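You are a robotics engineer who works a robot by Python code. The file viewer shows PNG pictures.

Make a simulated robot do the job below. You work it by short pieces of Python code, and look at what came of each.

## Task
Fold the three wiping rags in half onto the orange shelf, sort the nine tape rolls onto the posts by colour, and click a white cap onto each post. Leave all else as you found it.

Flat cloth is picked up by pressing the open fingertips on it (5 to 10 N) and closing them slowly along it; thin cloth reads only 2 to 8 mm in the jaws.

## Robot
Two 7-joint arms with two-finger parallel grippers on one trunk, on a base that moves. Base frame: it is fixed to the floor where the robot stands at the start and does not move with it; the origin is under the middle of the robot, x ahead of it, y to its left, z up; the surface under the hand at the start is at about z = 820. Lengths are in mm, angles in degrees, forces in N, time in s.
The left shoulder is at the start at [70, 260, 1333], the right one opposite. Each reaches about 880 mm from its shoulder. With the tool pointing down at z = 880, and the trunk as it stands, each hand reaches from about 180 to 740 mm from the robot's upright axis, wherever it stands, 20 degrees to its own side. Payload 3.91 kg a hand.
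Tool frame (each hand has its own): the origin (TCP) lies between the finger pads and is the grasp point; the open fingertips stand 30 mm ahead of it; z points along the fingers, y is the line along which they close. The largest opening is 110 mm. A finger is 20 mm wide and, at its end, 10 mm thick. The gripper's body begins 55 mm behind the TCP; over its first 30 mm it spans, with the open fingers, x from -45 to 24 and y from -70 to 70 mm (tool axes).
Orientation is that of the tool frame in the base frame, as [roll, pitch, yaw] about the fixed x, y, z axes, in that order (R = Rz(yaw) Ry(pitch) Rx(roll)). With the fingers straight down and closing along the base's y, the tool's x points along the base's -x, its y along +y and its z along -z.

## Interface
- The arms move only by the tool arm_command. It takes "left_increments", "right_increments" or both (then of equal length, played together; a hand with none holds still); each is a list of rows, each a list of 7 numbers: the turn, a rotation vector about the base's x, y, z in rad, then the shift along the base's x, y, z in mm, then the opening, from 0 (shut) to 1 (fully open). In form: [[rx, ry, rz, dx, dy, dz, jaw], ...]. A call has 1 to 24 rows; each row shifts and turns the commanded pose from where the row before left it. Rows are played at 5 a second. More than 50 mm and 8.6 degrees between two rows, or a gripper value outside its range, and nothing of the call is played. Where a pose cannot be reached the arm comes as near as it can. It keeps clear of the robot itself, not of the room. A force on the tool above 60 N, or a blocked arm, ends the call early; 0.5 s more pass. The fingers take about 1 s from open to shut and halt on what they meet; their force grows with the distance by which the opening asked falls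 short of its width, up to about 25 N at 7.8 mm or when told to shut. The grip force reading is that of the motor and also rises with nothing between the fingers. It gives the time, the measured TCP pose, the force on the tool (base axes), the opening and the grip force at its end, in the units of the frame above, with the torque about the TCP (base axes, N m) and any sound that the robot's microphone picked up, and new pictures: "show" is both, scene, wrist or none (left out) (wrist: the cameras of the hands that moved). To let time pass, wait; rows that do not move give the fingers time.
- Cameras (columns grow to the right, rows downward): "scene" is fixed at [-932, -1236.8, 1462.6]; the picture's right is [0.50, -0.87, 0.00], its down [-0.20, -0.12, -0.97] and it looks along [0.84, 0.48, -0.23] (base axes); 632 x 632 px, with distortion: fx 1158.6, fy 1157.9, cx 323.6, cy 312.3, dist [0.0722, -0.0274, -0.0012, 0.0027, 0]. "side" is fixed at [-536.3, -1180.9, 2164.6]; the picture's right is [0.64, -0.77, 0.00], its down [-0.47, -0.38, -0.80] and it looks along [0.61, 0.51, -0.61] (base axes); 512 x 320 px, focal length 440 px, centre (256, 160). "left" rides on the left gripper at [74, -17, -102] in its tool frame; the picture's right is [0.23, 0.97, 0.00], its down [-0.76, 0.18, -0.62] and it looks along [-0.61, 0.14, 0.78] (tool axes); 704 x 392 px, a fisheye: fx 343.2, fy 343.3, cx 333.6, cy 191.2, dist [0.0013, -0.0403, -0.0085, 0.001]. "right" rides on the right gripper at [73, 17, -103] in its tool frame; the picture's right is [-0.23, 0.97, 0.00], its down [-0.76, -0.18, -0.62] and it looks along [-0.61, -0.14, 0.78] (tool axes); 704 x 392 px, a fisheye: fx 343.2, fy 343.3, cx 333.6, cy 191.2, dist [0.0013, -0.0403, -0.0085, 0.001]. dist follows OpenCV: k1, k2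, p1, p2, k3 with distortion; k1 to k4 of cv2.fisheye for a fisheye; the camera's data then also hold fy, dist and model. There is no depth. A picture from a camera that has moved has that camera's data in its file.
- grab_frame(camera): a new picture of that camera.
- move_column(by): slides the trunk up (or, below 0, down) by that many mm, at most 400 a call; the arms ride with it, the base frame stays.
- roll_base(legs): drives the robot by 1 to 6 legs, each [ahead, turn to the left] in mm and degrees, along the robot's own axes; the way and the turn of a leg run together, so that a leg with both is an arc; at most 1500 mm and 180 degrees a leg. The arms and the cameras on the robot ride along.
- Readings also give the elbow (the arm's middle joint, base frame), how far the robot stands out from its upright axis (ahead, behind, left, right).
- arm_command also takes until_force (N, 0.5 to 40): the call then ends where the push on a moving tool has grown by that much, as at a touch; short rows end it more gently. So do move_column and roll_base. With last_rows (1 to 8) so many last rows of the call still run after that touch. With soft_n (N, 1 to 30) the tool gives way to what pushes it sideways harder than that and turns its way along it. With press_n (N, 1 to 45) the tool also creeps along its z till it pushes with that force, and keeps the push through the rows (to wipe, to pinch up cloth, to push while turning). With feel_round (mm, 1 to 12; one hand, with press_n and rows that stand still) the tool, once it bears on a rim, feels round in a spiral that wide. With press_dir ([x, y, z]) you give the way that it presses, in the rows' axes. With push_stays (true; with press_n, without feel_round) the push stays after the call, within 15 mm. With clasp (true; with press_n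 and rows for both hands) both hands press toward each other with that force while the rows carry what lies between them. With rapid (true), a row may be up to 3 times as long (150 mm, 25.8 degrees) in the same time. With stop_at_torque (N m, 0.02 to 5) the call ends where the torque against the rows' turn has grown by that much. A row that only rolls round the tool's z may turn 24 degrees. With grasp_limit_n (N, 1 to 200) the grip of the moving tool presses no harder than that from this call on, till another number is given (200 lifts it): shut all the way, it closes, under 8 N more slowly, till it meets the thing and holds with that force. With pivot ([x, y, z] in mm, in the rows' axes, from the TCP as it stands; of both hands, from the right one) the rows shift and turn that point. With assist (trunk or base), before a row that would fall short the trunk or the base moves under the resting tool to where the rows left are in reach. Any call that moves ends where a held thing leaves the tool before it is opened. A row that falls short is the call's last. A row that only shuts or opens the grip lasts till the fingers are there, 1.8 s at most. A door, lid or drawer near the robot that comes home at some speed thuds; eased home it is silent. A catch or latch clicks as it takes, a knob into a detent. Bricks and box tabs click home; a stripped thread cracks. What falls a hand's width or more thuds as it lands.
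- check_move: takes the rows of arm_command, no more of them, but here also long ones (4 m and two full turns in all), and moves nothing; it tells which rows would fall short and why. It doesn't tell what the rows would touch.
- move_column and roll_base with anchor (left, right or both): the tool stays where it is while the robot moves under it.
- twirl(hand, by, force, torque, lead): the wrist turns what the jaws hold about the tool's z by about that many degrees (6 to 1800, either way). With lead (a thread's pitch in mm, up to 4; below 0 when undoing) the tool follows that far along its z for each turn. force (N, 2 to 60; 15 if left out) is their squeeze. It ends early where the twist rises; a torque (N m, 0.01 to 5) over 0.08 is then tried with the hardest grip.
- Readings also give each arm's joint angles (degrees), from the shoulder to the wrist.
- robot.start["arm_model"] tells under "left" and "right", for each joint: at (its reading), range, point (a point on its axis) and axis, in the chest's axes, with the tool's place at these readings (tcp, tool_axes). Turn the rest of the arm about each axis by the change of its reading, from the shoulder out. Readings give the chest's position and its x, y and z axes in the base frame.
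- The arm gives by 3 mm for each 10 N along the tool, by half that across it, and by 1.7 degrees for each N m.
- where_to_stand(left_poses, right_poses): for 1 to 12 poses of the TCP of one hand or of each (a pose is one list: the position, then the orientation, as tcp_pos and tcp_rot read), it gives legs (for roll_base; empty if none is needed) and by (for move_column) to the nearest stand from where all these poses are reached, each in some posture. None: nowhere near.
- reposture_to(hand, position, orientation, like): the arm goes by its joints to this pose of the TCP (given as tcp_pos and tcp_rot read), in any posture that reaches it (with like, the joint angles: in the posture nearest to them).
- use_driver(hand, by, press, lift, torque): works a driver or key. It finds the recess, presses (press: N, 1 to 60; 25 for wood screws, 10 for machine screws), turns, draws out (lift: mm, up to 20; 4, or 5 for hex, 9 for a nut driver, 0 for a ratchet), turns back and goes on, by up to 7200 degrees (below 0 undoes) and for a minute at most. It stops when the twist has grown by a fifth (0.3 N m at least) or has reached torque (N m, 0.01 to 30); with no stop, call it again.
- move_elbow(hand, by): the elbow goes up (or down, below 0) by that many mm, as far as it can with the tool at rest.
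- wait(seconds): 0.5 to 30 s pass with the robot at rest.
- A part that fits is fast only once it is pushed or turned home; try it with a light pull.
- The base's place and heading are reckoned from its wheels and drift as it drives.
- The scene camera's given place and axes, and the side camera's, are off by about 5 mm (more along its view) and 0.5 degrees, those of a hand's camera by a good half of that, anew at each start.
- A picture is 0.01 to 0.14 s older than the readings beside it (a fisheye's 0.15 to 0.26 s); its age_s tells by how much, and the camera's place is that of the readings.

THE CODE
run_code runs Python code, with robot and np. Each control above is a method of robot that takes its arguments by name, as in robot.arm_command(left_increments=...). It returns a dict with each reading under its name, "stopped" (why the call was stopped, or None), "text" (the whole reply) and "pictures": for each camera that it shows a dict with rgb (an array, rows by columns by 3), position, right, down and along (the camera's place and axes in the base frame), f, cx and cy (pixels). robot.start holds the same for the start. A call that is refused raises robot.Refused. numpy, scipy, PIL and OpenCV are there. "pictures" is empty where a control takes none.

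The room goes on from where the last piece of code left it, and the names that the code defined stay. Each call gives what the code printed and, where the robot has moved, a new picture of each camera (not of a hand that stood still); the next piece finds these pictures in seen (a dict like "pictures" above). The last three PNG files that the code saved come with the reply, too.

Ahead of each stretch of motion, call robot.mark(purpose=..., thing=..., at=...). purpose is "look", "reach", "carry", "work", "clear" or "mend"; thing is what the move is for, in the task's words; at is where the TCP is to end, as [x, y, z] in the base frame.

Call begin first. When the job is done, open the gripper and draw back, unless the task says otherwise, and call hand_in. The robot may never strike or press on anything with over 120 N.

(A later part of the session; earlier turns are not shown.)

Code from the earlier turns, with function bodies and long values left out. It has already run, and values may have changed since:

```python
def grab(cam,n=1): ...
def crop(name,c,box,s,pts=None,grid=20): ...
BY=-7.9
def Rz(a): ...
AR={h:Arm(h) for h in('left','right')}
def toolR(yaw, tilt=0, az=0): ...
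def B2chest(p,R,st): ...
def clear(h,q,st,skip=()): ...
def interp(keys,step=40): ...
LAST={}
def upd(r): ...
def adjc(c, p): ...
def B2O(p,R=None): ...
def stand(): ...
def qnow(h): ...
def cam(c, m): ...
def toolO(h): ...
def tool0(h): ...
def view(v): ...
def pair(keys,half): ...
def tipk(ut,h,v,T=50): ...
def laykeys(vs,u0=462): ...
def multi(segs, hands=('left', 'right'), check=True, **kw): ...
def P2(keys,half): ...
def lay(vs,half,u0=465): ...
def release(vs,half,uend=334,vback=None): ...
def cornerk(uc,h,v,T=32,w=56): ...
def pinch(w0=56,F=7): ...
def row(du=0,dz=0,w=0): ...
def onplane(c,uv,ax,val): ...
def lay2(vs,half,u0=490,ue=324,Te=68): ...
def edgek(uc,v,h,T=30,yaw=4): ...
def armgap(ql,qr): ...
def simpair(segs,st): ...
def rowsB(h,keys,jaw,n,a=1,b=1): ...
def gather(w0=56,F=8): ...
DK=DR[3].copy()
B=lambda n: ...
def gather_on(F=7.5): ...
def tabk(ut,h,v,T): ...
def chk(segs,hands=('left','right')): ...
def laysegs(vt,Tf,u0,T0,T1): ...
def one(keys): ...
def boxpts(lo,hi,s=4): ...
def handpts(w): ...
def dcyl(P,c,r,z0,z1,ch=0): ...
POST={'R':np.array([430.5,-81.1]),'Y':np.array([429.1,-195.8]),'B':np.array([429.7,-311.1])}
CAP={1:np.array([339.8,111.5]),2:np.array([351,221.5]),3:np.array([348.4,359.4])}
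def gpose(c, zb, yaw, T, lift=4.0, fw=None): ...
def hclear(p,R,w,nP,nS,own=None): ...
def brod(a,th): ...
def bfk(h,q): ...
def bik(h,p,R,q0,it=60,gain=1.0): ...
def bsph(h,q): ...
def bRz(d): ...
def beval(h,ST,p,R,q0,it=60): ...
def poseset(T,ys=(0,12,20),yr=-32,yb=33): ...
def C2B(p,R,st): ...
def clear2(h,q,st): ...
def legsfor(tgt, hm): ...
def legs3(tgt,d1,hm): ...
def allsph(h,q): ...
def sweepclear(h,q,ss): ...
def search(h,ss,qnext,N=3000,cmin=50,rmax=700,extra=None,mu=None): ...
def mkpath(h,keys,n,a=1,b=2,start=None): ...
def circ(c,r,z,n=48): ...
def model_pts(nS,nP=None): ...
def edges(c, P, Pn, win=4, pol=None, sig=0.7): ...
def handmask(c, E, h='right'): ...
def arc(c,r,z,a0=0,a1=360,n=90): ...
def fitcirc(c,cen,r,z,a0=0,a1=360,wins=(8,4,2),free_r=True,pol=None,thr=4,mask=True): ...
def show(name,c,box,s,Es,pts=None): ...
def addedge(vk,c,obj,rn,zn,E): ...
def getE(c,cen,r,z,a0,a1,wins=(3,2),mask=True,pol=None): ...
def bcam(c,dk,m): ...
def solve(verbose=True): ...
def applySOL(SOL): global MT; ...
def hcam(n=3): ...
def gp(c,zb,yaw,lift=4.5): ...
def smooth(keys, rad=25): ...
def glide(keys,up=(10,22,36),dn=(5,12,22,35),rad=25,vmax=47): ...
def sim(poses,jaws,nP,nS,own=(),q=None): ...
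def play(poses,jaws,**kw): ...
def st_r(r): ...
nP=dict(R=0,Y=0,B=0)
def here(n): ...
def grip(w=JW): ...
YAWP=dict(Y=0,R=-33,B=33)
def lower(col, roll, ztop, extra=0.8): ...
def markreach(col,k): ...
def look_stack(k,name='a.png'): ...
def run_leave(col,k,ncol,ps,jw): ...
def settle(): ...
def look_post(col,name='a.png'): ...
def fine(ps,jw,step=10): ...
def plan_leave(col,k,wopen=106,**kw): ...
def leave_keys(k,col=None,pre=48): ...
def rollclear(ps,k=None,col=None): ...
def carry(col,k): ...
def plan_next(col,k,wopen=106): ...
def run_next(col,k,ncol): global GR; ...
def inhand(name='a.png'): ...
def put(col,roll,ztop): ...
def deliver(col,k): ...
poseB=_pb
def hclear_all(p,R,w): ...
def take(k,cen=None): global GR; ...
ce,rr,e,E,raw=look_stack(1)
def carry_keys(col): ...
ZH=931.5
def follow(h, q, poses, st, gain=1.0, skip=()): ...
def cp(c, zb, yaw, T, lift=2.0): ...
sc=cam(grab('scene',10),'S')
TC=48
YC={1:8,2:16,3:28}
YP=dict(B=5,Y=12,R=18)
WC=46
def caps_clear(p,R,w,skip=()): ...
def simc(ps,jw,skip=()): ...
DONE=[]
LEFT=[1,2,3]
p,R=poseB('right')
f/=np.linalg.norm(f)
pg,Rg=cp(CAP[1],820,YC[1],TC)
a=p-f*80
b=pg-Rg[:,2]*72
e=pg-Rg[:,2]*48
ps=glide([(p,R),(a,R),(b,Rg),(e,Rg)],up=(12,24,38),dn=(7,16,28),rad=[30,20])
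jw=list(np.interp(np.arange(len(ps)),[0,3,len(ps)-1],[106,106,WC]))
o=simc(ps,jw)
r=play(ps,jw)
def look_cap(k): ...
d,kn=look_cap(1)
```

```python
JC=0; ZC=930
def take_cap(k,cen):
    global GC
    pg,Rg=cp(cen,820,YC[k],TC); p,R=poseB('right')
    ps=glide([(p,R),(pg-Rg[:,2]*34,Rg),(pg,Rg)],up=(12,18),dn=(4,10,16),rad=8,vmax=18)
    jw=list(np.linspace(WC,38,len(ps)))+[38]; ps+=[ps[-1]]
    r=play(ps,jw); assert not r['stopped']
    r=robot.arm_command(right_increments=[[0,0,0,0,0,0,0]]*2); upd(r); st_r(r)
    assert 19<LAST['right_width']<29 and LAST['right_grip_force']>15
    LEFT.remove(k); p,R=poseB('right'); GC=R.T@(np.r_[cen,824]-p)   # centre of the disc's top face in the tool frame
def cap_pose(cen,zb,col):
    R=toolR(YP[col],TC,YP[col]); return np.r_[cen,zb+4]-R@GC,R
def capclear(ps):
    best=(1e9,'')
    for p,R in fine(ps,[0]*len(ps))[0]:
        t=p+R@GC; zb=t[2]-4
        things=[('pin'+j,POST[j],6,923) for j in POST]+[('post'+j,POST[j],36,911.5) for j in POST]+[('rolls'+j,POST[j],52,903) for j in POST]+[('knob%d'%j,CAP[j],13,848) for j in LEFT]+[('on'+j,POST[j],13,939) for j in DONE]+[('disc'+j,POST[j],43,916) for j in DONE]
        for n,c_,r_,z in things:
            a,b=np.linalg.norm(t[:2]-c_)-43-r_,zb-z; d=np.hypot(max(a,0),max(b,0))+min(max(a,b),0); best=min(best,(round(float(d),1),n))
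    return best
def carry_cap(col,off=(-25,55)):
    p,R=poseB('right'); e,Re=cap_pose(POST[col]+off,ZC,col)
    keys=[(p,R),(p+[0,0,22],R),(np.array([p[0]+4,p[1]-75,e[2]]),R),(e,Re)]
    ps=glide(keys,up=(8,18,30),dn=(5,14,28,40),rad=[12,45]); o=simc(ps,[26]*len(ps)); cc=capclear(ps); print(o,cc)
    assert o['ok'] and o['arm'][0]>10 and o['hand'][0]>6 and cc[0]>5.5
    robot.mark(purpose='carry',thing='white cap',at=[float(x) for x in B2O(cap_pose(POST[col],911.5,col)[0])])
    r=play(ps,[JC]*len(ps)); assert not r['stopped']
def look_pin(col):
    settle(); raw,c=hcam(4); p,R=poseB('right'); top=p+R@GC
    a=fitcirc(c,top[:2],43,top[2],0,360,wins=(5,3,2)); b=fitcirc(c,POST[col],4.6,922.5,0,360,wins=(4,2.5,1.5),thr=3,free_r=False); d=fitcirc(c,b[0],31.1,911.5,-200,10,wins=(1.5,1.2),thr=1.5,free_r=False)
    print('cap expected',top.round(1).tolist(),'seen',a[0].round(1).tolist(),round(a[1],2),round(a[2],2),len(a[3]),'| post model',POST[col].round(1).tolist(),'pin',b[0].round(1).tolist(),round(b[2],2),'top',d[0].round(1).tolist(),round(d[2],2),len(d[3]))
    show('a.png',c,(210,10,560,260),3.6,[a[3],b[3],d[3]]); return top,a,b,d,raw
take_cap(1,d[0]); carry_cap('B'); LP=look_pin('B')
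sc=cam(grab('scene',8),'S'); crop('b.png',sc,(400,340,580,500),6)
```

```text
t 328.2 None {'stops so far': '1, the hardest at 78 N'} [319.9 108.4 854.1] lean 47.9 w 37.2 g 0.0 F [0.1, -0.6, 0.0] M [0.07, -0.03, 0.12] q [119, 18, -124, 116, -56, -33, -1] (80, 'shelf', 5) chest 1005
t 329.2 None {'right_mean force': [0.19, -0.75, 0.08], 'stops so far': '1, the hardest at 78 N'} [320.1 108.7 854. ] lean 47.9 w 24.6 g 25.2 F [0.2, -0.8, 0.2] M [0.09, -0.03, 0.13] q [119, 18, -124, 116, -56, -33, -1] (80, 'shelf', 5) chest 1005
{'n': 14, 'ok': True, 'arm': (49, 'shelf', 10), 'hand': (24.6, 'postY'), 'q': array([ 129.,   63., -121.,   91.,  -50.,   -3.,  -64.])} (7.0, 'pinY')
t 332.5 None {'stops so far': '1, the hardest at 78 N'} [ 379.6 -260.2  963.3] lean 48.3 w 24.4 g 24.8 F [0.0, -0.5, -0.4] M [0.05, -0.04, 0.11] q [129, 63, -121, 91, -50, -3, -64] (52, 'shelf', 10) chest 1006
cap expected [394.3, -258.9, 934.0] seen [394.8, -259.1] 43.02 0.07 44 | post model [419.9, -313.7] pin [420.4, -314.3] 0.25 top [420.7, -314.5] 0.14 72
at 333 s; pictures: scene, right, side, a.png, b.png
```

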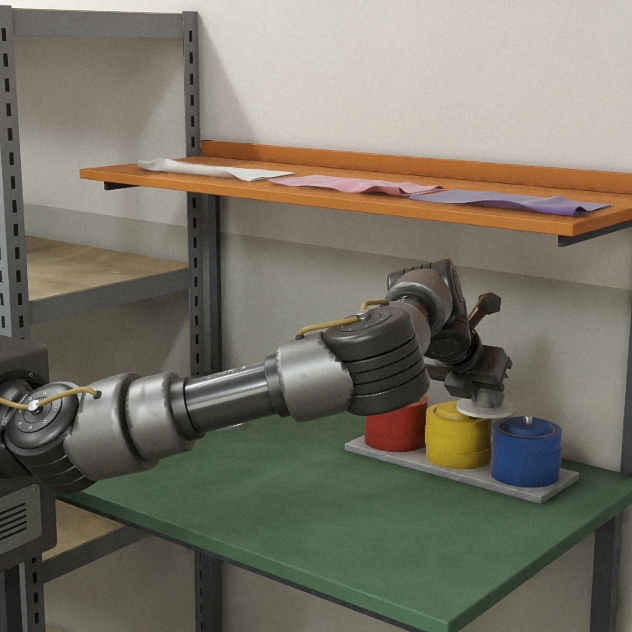

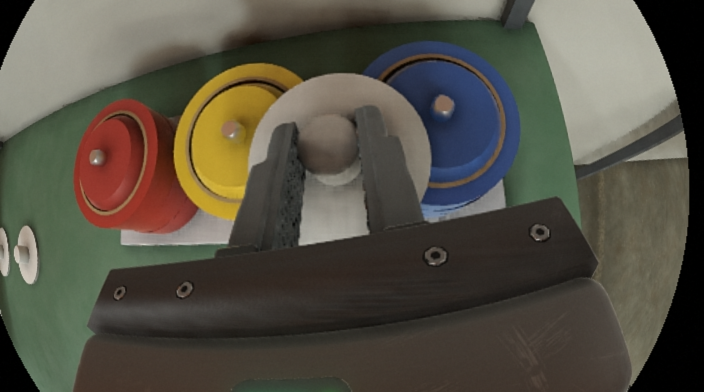

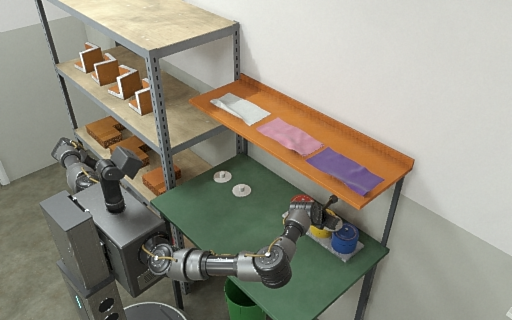

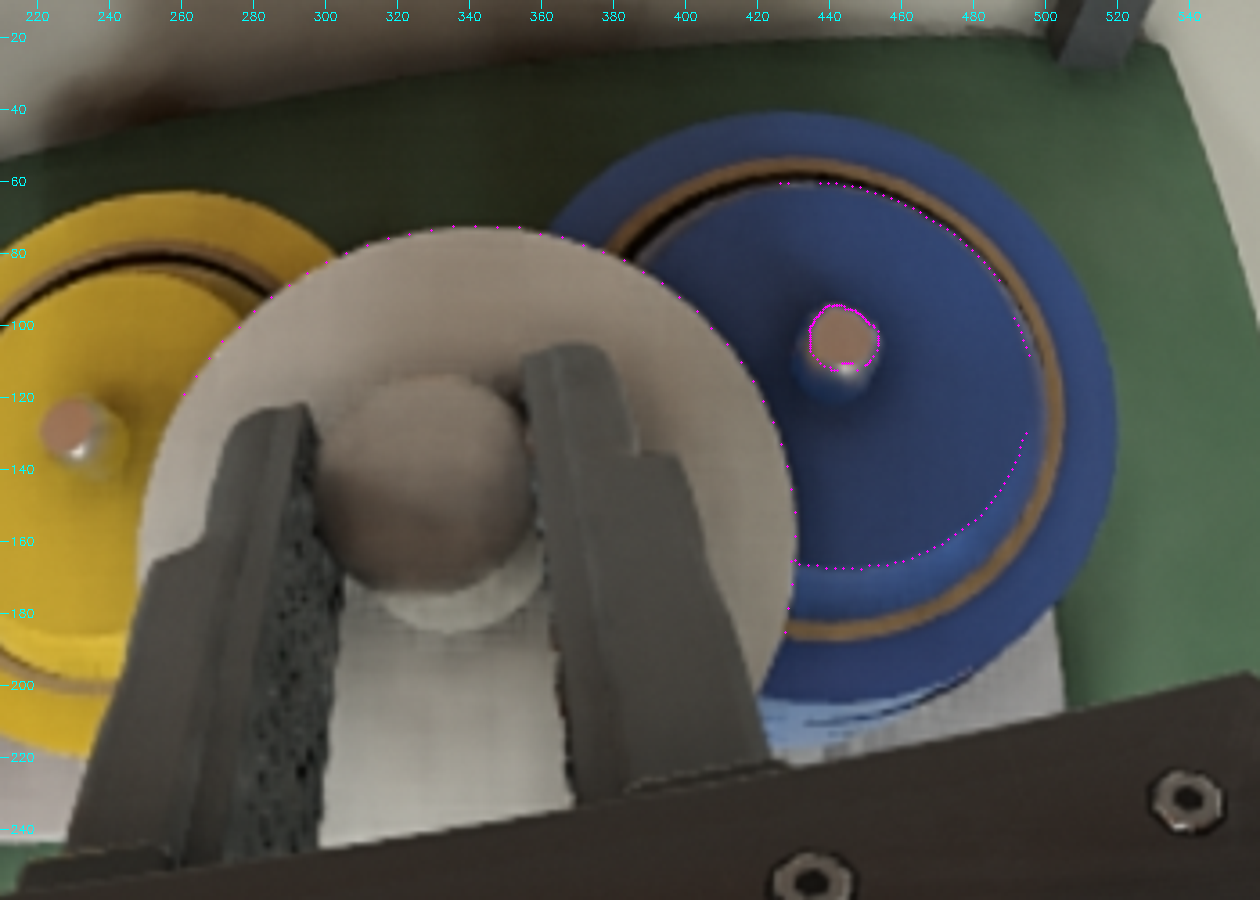

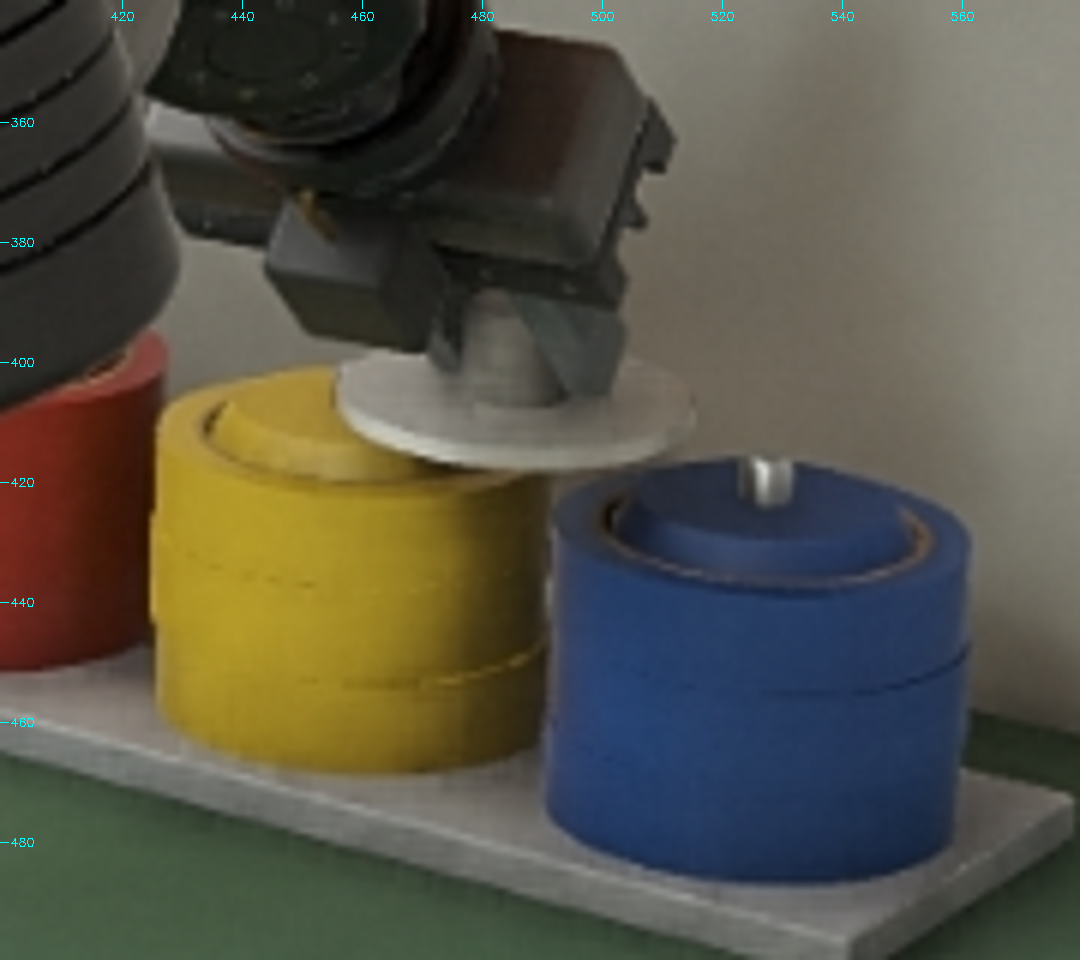

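```python
c=adjc(LP[4],MT); o=fitcirc(c,POST['Y'],4.6,922.5,0,360,wins=(3,2,1.5),thr=3,free_r=False); print('yellow pin',o[0])
def capz(): p,R=poseB('right'); t=p+R@GC; return t-[0,0,4]
def onto(col,cap,pin):
    p,R=poseB('right'); d=np.r_[pin-cap,0]; z0=capz()[2]
    ps=[(p+d*f+[0,0,dz],R) for f,dz in((0.2,0),(0.55,0),(0.85,-0.5),(0.97,-1.5),(1,926-z0),(1,925.5-z0))]
    r=play(ps,[JC]*len(ps)); print('cap underside',capz().round(2).tolist(),'wanted',(pin-cap+(p+R@GC)[:2]).round(2).tolist())
    robot.mark(purpose='work',thing='white cap',at=[float(x) for x in B2O(cap_pose(POST[col],911.5,col)[0])])
    r=robot.arm_command(right_increments=[[0,0,0,0,0,-2,0]]*8,until_force=5); upd(r); st_r(r); print('cap underside',capz().round(2).tolist()); return r
r=onto('B',LP[1][0],(LP[2][0]+LP[3][0])/2); print(r['text'])
sc=cam(grab('scene',8),'S'); crop('b.png',sc,(450,350,600,490),7)
```

```text
yellow pin [ 421.6 -199.1]
t 334.4 None {'stops so far': '1, the hardest at 78 N'} [ 405.7 -316.1  959.3] lean 48.2 w 24.4 g 24.9 F [0.3, -0.6, -0.4] M [0.08, -0.01, 0.12] q [126, 62, -121, 77, -47, 5, -74] (41, 'shelf', 10) chest 1006
cap underside [420.21, -314.64, 925.38] wanted [420.07, -314.17]
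t 336.7 stopped in row 8 (right hand): the force on the tool changed by as much as was asked; the commanded pose now lies on the row's line, as far along as the tool got {'stops so far': '1, the hardest at 78 N', 'stopped in row 8 (right hand)': "the force on the tool changed by as much as was asked; the commanded pose now lies on the row's line, as far along as the tool got"} [ 405.4 -315.3  948. ] lean 48.2 w 24.4 g 25.0 F [0.3, -0.7, 0.9] M [0.07, 0.04, 0.13] q [124, 63, -121, 78, -46, 4, -74] (52, 'shelf', 10) chest 1006
cap underside [419.92, -313.93, 914.08]
time_s: 336.7
left_tcp_pos: [269.6, 402.9, 554.3]
left_tcp_rot: [179.7, 0.1, -64.8]
left_ft_force: [0.0, -0.2, 0.1]
left_wrist_torque: [0.03, 0.01, -0.01]
left_width: 19.9
left_grip_force: 0.1
left_joint angles: [78.4, 81.6, -124.5, 117.8, -48.4, -20.9, -121.6]
left_elbow: [156.0, 543.0, 972.0]
right_tcp_pos: [590.3, -687.5, 948.0]
right_tcp_rot: [179.8, -48.2, -1.8]
right_ft_force: [0.3, -0.7, 0.9]
right_wrist_torque: [0.07, 0.04, 0.13]
right_width: 24.4
right_grip_force: 25.0
right_joint angles: [124.2, 62.6, -120.8, 78.0, -45.8, 3.7, -73.8]
right_elbow: [157.0, -675.0, 1104.0]
right joints allow a turn about the tool's z of: [260.0, -100.0]
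trunk travel left (down, up): [-516.0, 424.0]
robot x, y, heading: [-38.0, -72.6, -4.6]
stands out: [700.0, 280.0, 700.0, 660.0]
chest position: [-38.8, -73.7, 1005.6]
chest axes: [[0.9969, -0.0791, 0.0], [0.0791, 0.9969, -0.0001], [0.0, 0.0001, 1.0]]
stops so far: 1, the hardest at 78 N
stopped in row 8 (right hand): the force on the tool changed by as much as was asked; the commanded pose now lies on the row's line, as far along as the tool got
at 337 s; pictures: scene, right, side, b.png
```

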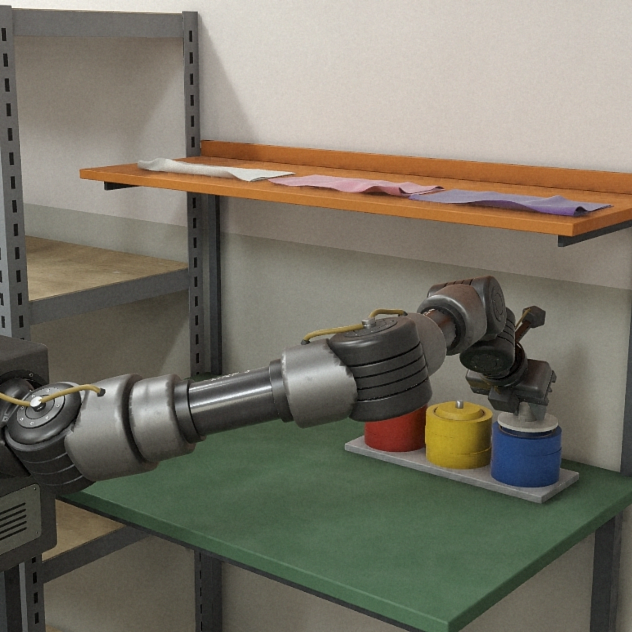

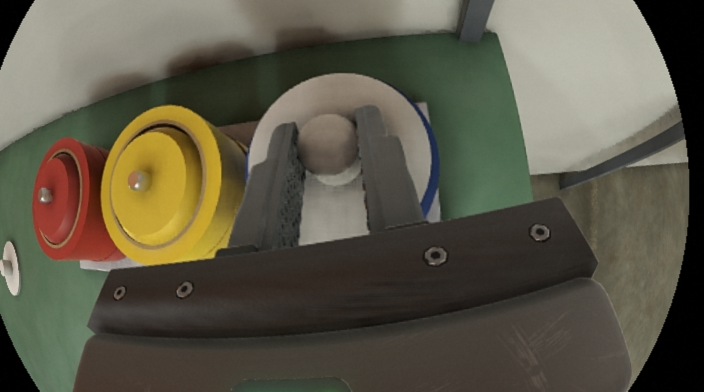

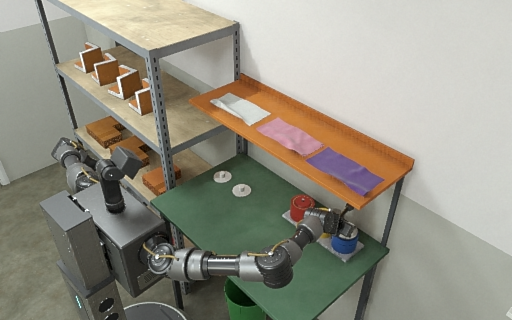

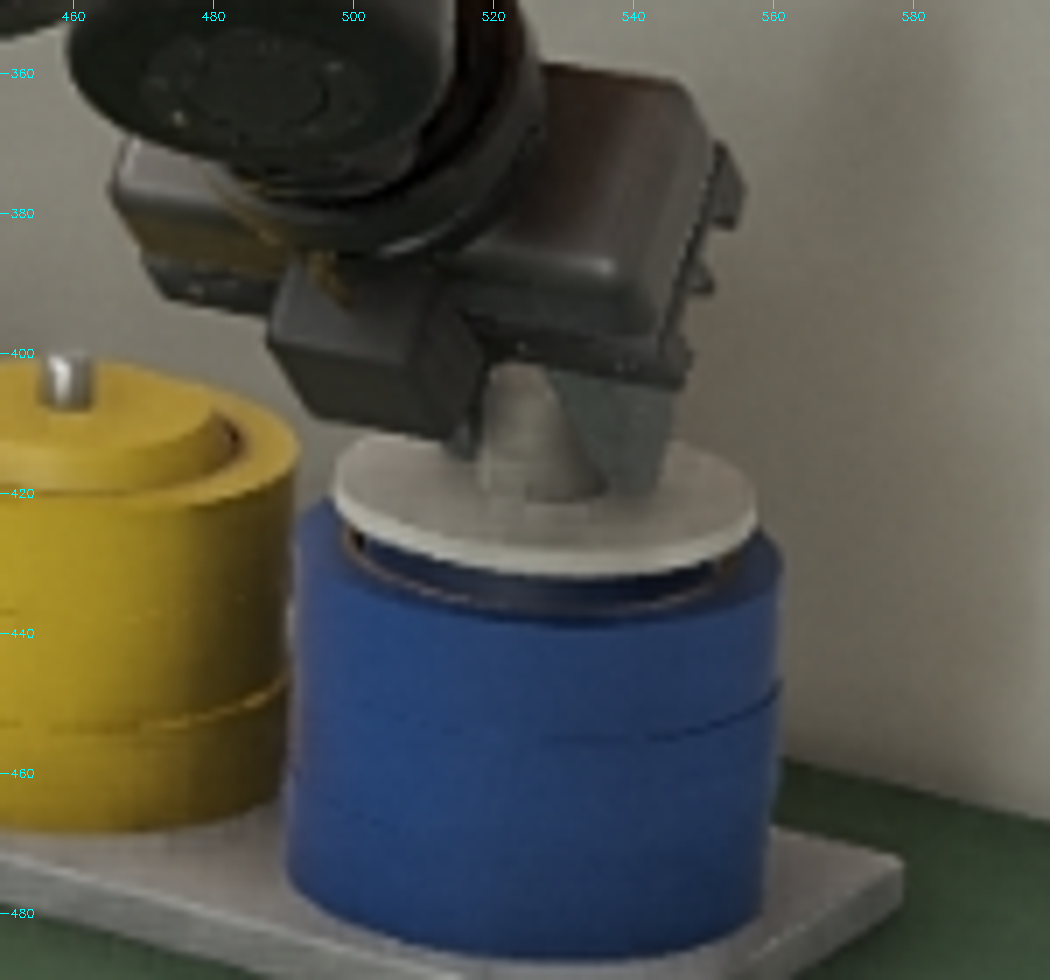

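```python
def press(F=25,n=5):
    p,R=poseB('right'); f=R[:,2]*[1,1,0]; f/=np.linalg.norm(f); d=Rz(BY-DK[2])@(f*0.15+[0,0,-1]); d/=np.linalg.norm(d)
    r=robot.arm_command(right_increments=[[0,0,0,0,0,0,0]]*n,press_n=F,press_dir=[float(x) for x in d]); upd(r); st_r(r); print('cap underside',capz().round(2).tolist())
    print([l for l in r['text'].split('\n') if not l.startswith(('left','right','chest','trunk','robot','stands','time'))]); return r
r=press(25,5)
sc=cam(grab('scene',8),'S'); crop('b.png',sc,(450,350,600,490),7)
```

```text
t 337.9 None {'right_mean force': [-0.49, -3.63, 15.27], 'heard': 'snap', 'stops so far': '1, the hardest at 78 N'} [ 404.9 -315.4  946.3] lean 49.5 w 24.6 g 24.7 F [-1.3, -6.2, 23.6] M [-0.05, -0.12, 0.16] q [123, 63, -120, 78, -44, 3, -74] (60, 'shelf', 10) chest 1006
cap underside [420.11, -314.04, 912.71]
['heard: snap', 'stops so far: 1, the hardest at 78 N']
at 338 s; pictures: scene, side, b.png
```

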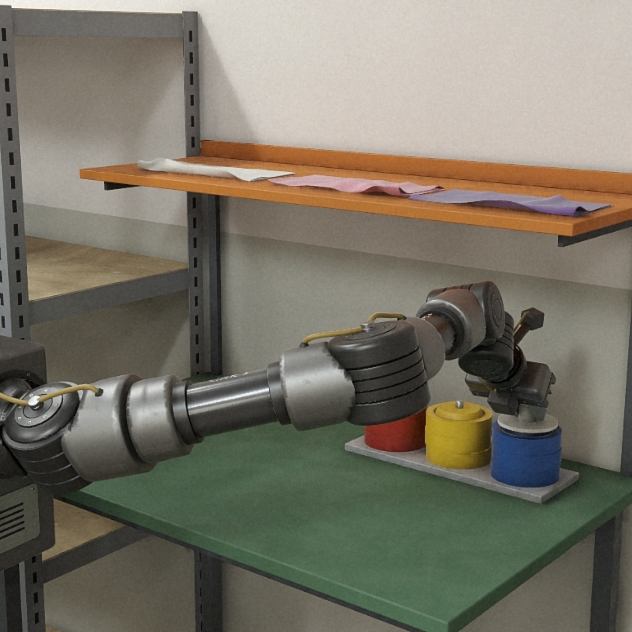

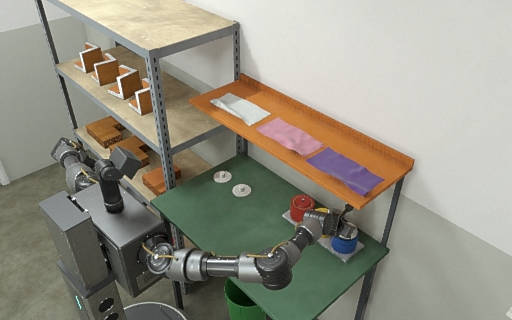

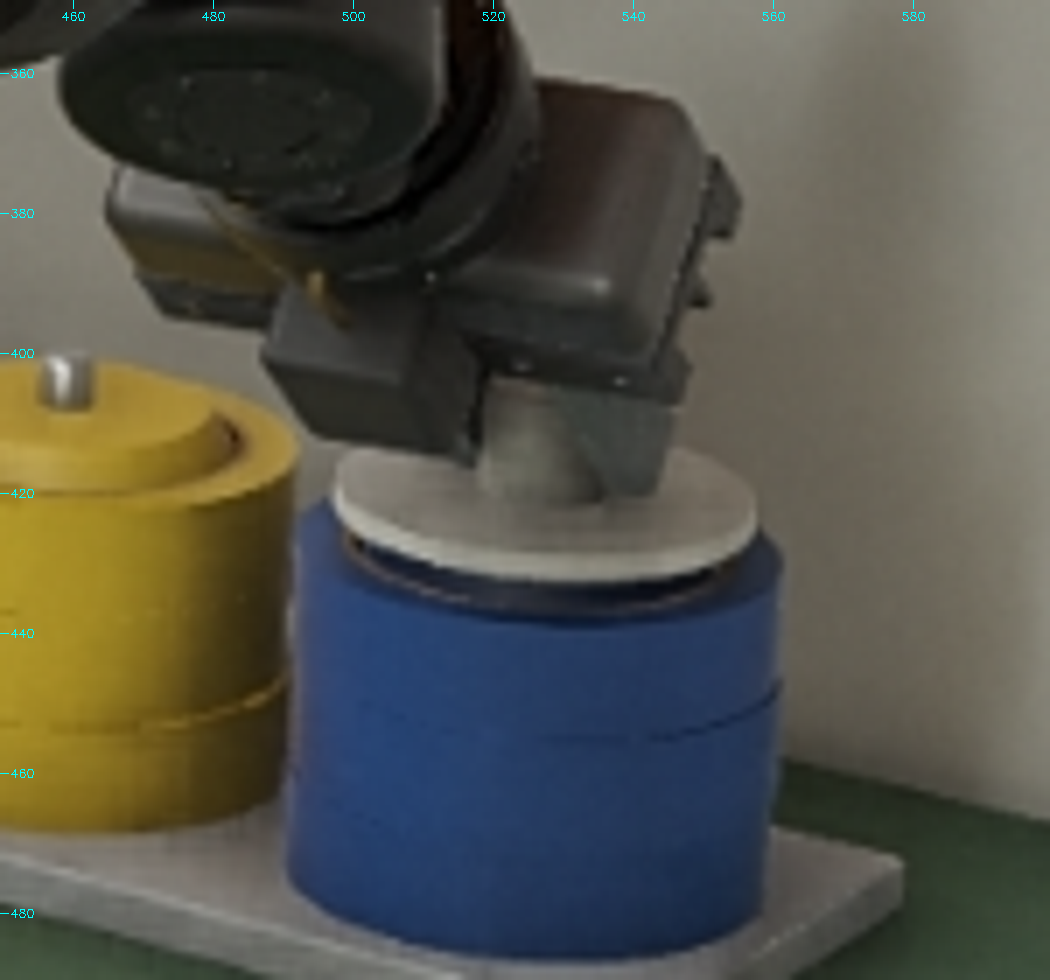

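```python
def pull(F=3.5,n=5):
    r=robot.arm_command(right_increments=[[0,0,0,0,0,0,0]]*n,press_n=F,press_dir=[0,0,1]); upd(r); st_r(r); print('cap underside',capz().round(2).tolist()); return r
r=pull()
```

```text
t 339.2 None {'right_mean force': [-3.75, -0.68, 3.15], 'stops so far': '1, the hardest at 78 N'} [ 405.8 -315.6  946.8] lean 47.4 w 24.4 g 24.8 F [-3.7, 1.7, -8.2] M [0.18, 0.13, 0.17] q [124, 62, -120, 77, -47, 4, -74] (48, 'shelf', 10) chest 1006
cap underside [419.82, -314.04, 912.68]
at 339 s; pictures: scene, side
```

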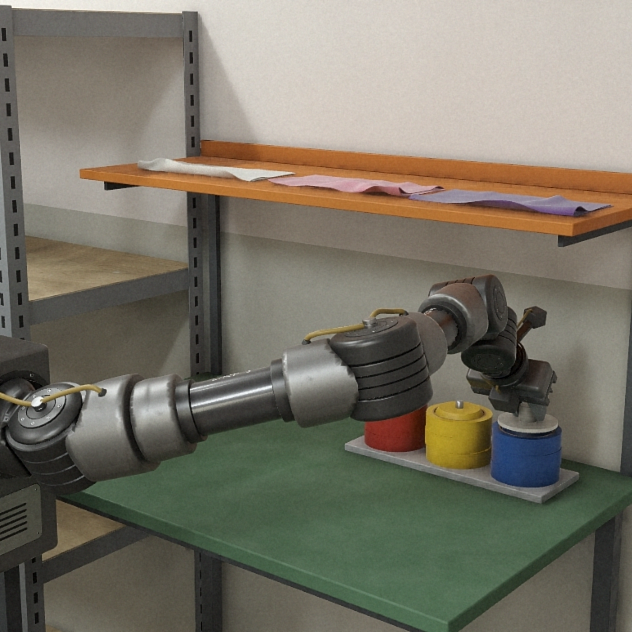

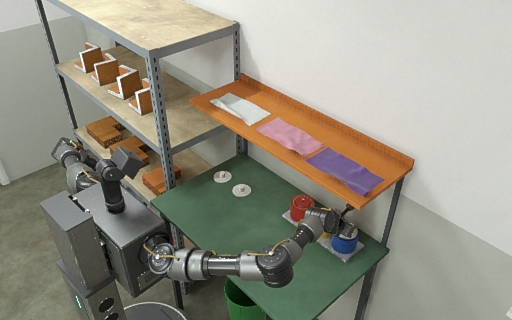

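```python
def next_cap(col,k):
    robot.mark(purpose='clear',thing='white cap',at=[float(x) for x in B2O(poseB('right')[0]+[-55,0,25])])
    r=robot.arm_command(right_increments=[[0,0,0,0,0,0,WC/110]]); upd(r); st_r(r); assert LAST['right_width']>40
    DONE.append(col)
    p,R=poseB('right'); f=R[:,2]*[1,1,0]; f/=np.linalg.norm(f); pg,Rg=cp(CAP[k],820,YC[k],TC)
    a=p-f*78+[0,0,26]; b=pg-Rg[:,2]*72; e=pg-Rg[:,2]*48
    ps=glide([(p,R),(a,R),(b,Rg),(e,Rg)],up=(10,22,36),dn=(7,16,28),rad=[28,20]); jw=[WC]*len(ps)
    o=simc(ps,jw); o2=simc(ps,jw,skip=(col,)); print(o,o2['hand'],[caps_clear(*q_,WC)[0] for q_ in ps[:5]])
    assert o['ok'] and o['arm'][0]>10 and o2['hand'][0]>8 and min(caps_clear(*q_,WC)[0] for q_ in ps)>2
    robot.mark(purpose='reach',thing='white cap',at=[float(x) for x in B2O(pg)])
    r=play(ps,jw); assert not r['stopped']; settle()
next_cap('B',2); d,kn=look_cap(2)
sc=cam(grab('scene',8),'S'); crop('b.png',sc,(350,360,600,500),5)
```

```text
t 340.6 None {'right_mean force': [0.42, -1.1, -0.68], 'stops so far': '1, the hardest at 78 N'} [ 405.8 -315.1  948. ] lean 47.5 w 46.5 g 0.1 F [-0.1, -0.5, 0.2] M [0.06, -0.02, 0.11] q [124, 62, -120, 77, -47, 4, -74] (48, 'shelf', 10) chest 1006
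{'n': 17, 'ok': True, 'arm': (50, 'shelf', 10), 'hand': (7.0, 'caponB'), 'q': array([ 124.,    6., -121.,  112.,  -53.,  -26.,    0.])} (11.5, 'postB') [7.0, 13.8, 32.9, 40.9, 50.2]
t 344.5 None {'stops so far': '1, the hardest at 78 N'} [300.5 205.9 890.9] lean 48.6 w 46.5 g 0.1 F [-0.2, -0.6, 0.1] M [0.08, -0.04, 0.11] q [119, 9, -113, 112, -61, -28, -2] (74, 'shelf', 5) chest 1006
cap 2 [347.7, 219.9] disc [346.0, 220.2] 43.16 0.1 58 knob [345.4, 220.5] 12.41 0.2
at 345 s; pictures: scene, right, side, a.png, b.png
```

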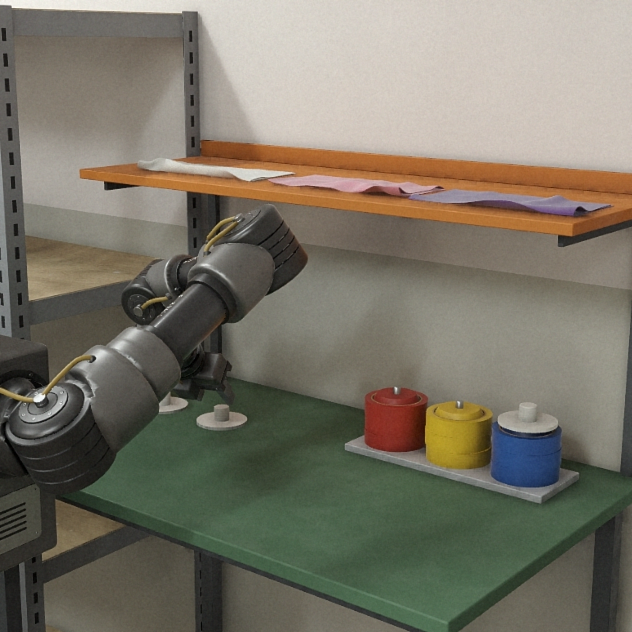

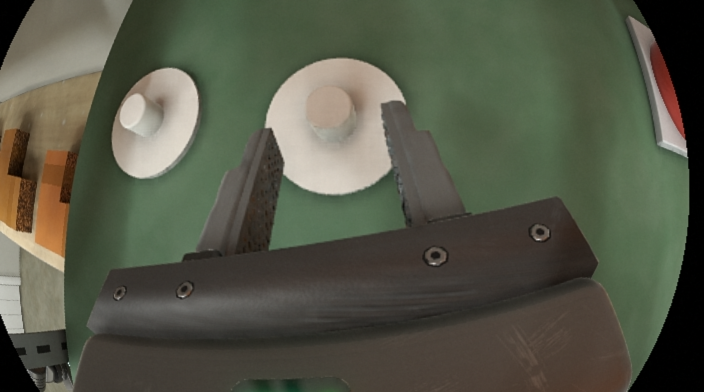

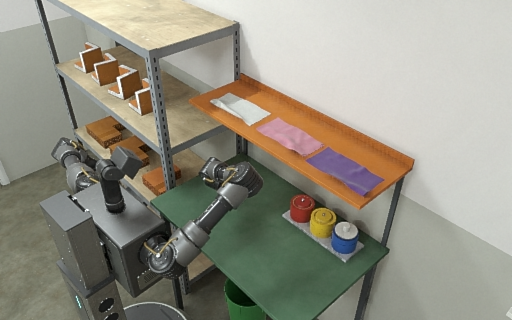

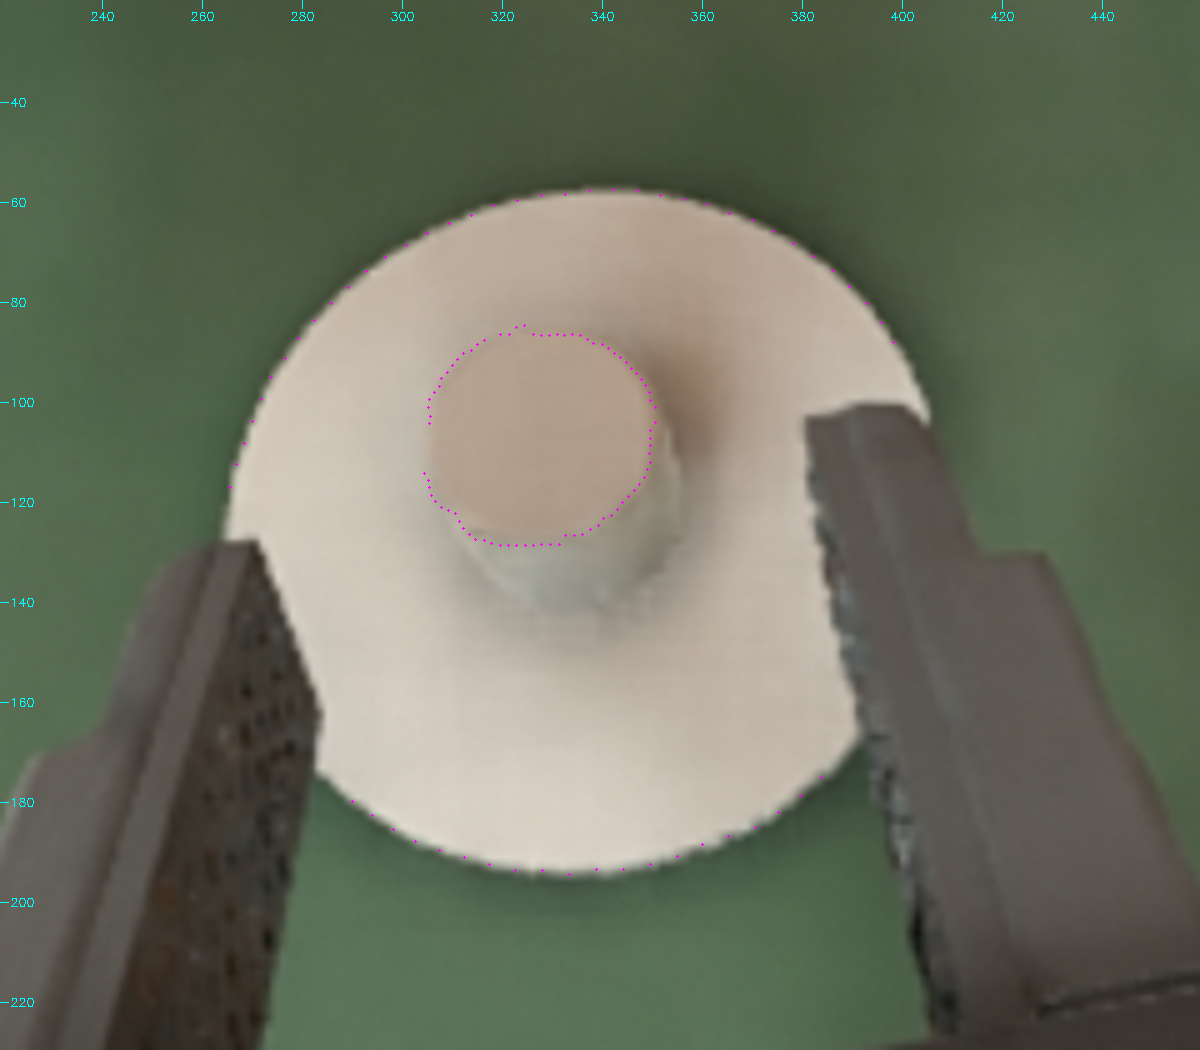

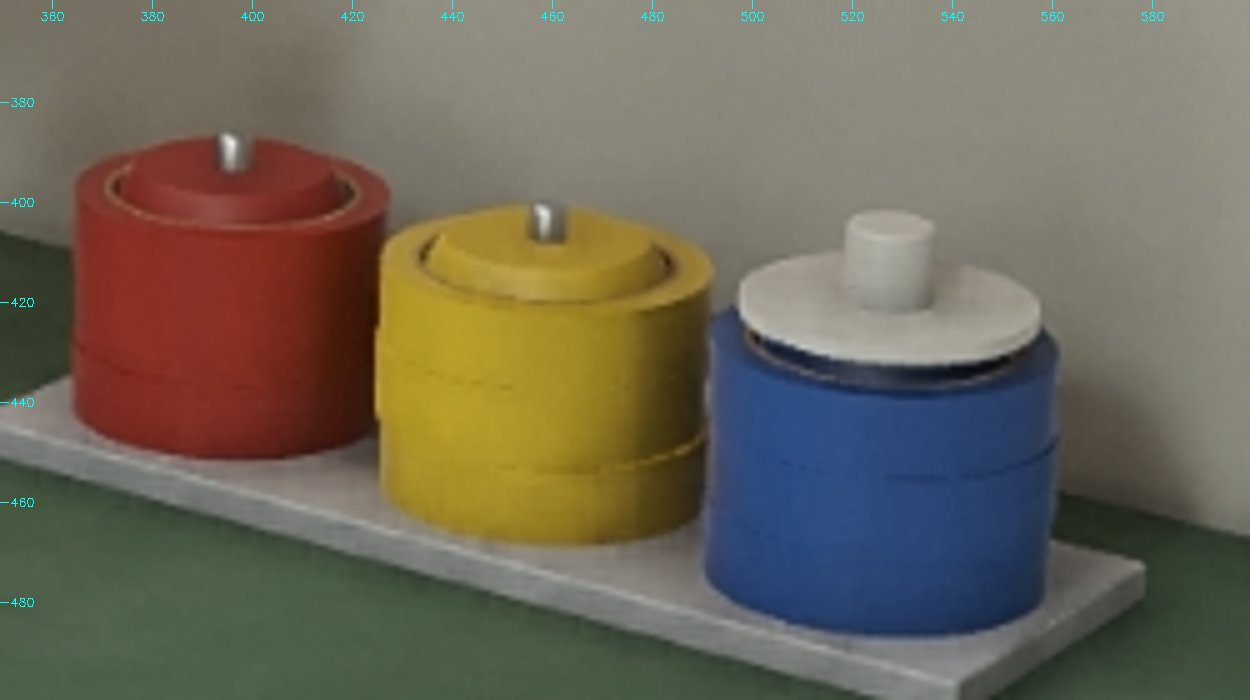

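```python
take_cap(2,d[0]); carry_cap('Y'); LP=look_pin('Y')
```

```text
t 346.7 None {'stops so far': '1, the hardest at 78 N'} [331.5 215.7 853.9] lean 47.8 w 37.5 g 0.1 F [0.0, -0.4, 0.4] M [0.05, 0.0, 0.11] q [113, 8, -115, 104, -56, -30, -10] (74, 'shelf', 5) chest 1006
t 347.5 None {'right_mean force': [-0.29, -0.53, 0.74], 'stops so far': '1, the hardest at 78 N'} [331.5 215.8 854. ] lean 47.8 w 24.6 g 25.3 F [-0.3, -0.6, 1.1] M [0.03, -0.05, 0.1] q [113, 8, -115, 104, -56, -30, -9] (74, 'shelf', 5) chest 1006
{'n': 13, 'ok': True, 'arm': (42, 'shelf', 10), 'hand': (24.6, 'postR'), 'q': array([ 128.,   55., -121.,   99.,  -48.,   -6.,  -55.])} (7.0, 'pinR')
t 350.6 None {'stops so far': '1, the hardest at 78 N'} [ 382.1 -147.   963.5] lean 48.0 w 24.6 g 24.4 F [0.1, -0.5, -0.3] M [0.06, -0.02, 0.11] q [127, 55, -119, 99, -49, -6, -56] (42, 'shelf', 10) chest 1006
cap expected [397.2, -144.0, 934.2] seen [397.6, -144.3] 42.99 0.07 44 | post model [421.9, -198.8] pin [421.8, -198.8] 0.15 top [421.9, -199.3] 0.23 72
at 351 s; pictures: scene, right, side, a.png
```

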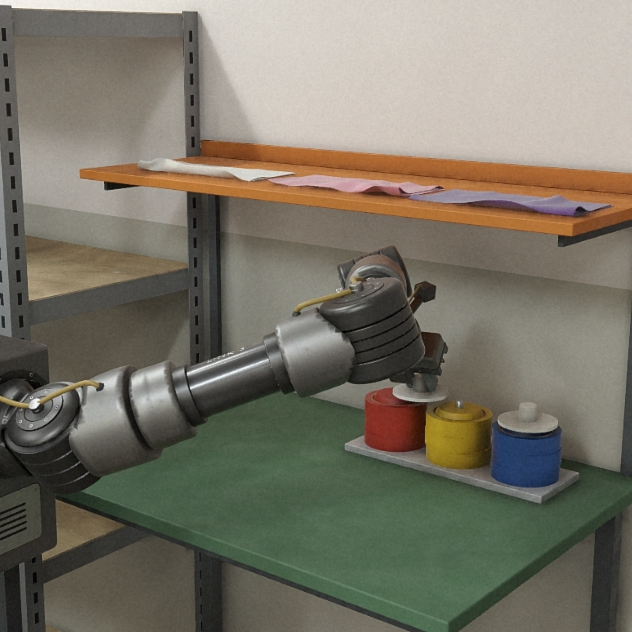

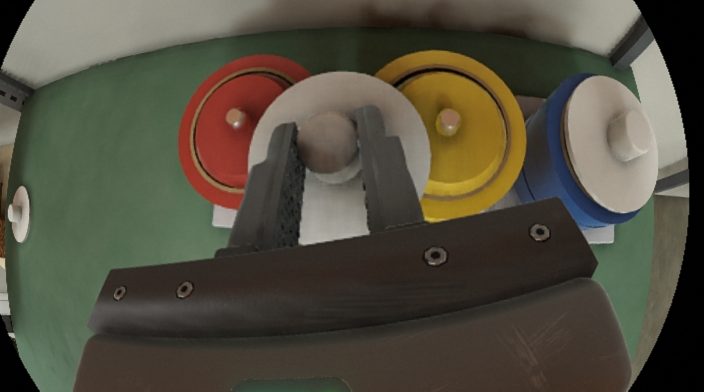

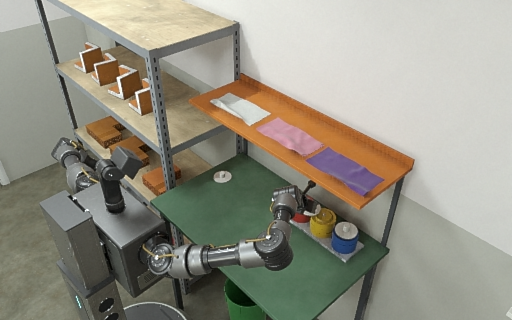

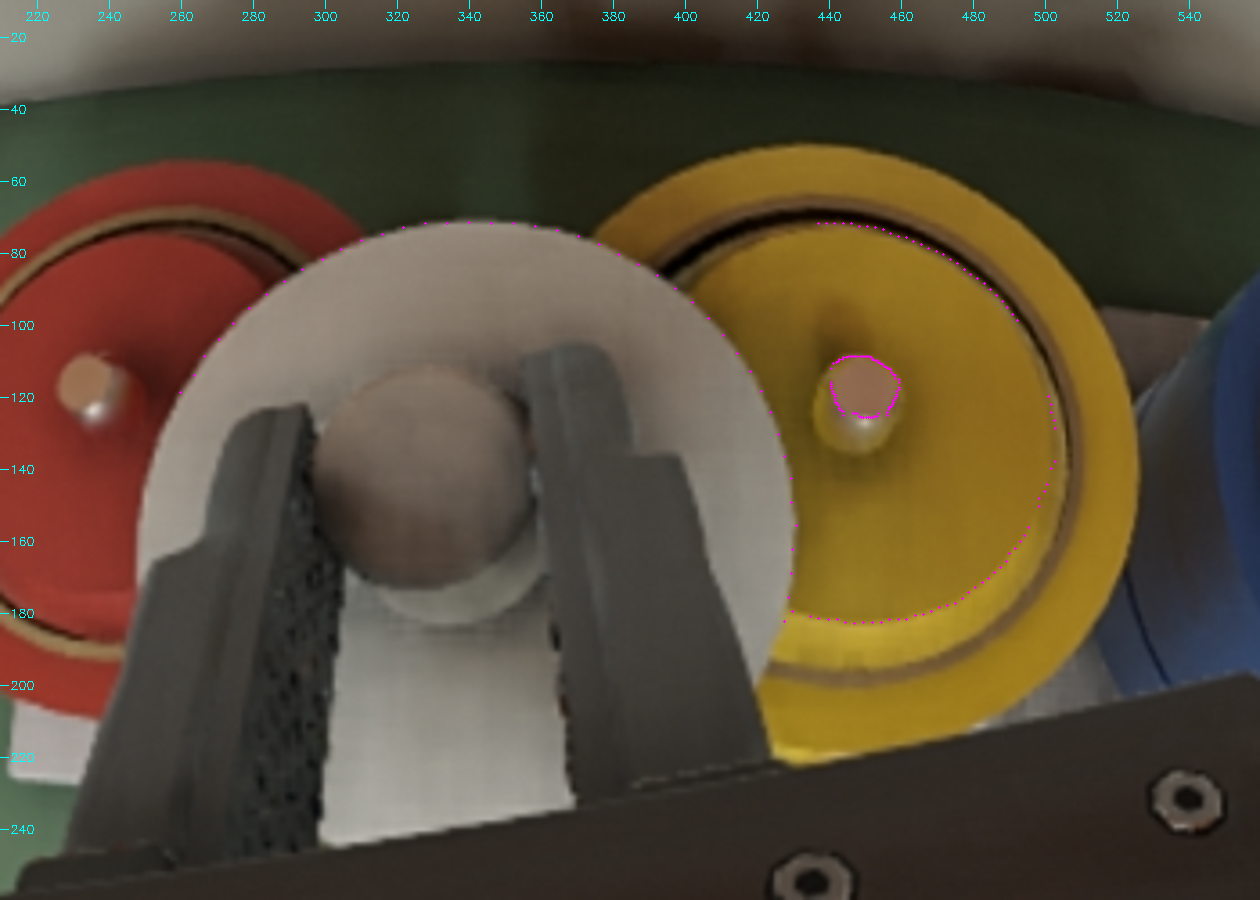

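```python
c=adjc(LP[4],MT); o=fitcirc(c,POST['R'],4.6,922.5,0,360,wins=(3,2,1.5),thr=3,free_r=False); print('red pin',o[0])
def fit_cap(col):
    r=onto(col,LP[1][0],(LP[2][0]+LP[3][0])/2); assert capz()[2]<917
    r=press(25,5); assert r.get('heard'), 'no snap'
    z=capz()[2]; r=pull(3,5); print('rise',round(capz()[2]-z,2))
fit_cap('Y')
```

```text
red pin [422.6 -84. ]
t 352.5 None {'stops so far': '1, the hardest at 78 N'} [ 406.8 -202.   959.9] lean 48.4 w 24.6 g 25.0 F [0.0, -0.4, -0.6] M [0.05, -0.04, 0.1] q [125, 57, -119, 89, -46, -1, -65] (38, 'shelf', 10) chest 1006
cap underside [421.78, -198.52, 926.06] wanted [421.4, -198.75]
t 354.8 stopped in row 8 (right hand): the force on the tool changed by as much as was asked; the commanded pose now lies on the row's line, as far along as the tool got {'stops so far': '1, the hardest at 78 N', 'stopped in row 8 (right hand)': "the force on the tool changed by as much as was asked; the commanded pose now lies on the row's line, as far along as the tool got"} [ 406.1 -201.9  947.9] lean 48.3 w 24.6 g 25.4 F [-0.2, -0.8, 1.1] M [0.08, 0.02, 0.12] q [123, 58, -119, 90, -45, -2, -65] (47, 'shelf', 10) chest 1006
cap underside [421.01, -198.42, 914.03]
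t 356.0 None {'right_mean force': [-1.97, -3.59, 14.61], 'heard': 'snap', 'stops so far': '1, the hardest at 78 N'} [ 405.8 -202.1  946.2] lean 49.3 w 24.6 g 25.0 F [-3.6, -5.8, 22.9] M [0.02, -0.09, 0.01] q [122, 58, -119, 90, -44, -2, -66] (54, 'shelf', 10) chest 1006
cap underside [421.23, -198.49, 912.61]
['heard: snap', 'stops so far: 1, the hardest at 78 N']
t 357.2 None {'right_mean force': [-6.06, -1.38, 4.22], 'stops so far': '1, the hardest at 78 N'} [ 406.4 -202.2  946.7] lean 47.4 w 24.6 g 25.0 F [-8.2, 1.5, -9.7] M [0.03, 0.09, 0.05] q [123, 57, -118, 89, -46, -1, -66] (44, 'shelf', 10) chest 1005
cap underside [420.84, -198.59, 912.6]
rise -0.01
at 357 s; pictures: scene, right, side
```

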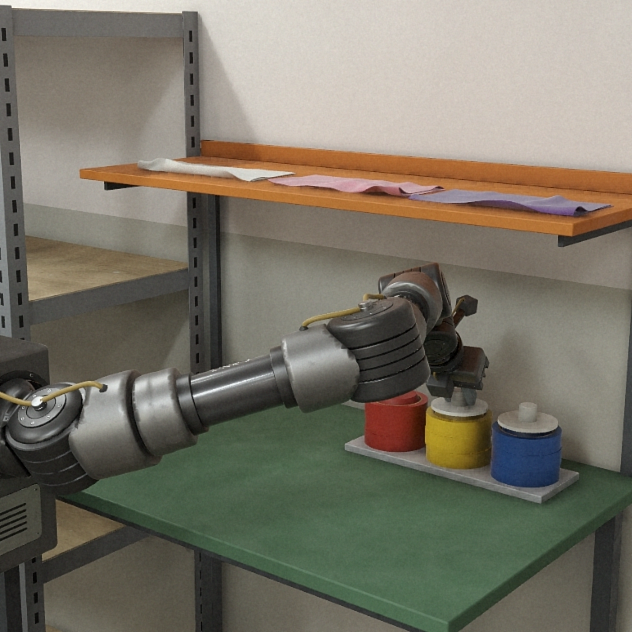

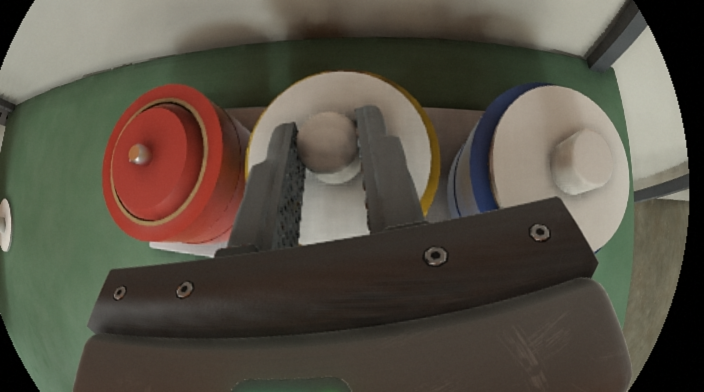

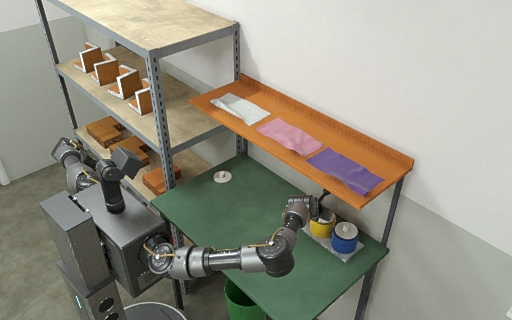

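```python
next_cap('Y',3); d,kn=look_cap(3)
sc=cam(grab('scene',8),'S'); crop('b.png',sc,(350,360,600,500),5)
```

```text
t 358.9 None {'right_mean force': [-0.14, -0.32, -0.18], 'stops so far': '1, the hardest at 78 N'} [ 406.4 -202.4  946.7] lean 47.4 w 45.6 g 0.0 F [0.2, -0.5, 0.2] M [0.07, 0.0, 0.11] q [123, 57, -118, 89, -46, -1, -66] (44, 'shelf', 10) chest 1006
{'n': 18, 'ok': True, 'arm': (46, 'shelf', 10), 'hand': (5.7, 'caponY'), 'q': array([ 122.,   -6., -120.,   97.,  -43.,  -19.,  -11.])} (10.2, 'postY') [5.7, 12.2, 31.3, 37.8, 41.7]
t 362.9 None {'stops so far': '1, the hardest at 78 N'} [304.  335.3 891.7] lean 48.7 w 45.6 g 0.0 F [0.1, -0.8, 0.2] M [0.09, -0.02, 0.13] q [115, -3, -110, 95, -53, -24, -17] (77, 'shelf', 5) chest 1005
cap 3 [346.9, 357.9] disc [344.7, 358.0] 43.24 0.14 58 knob [344.0, 358.0] 12.49 0.18
at 363 s; pictures: scene, right, side, a.png, b.png
```

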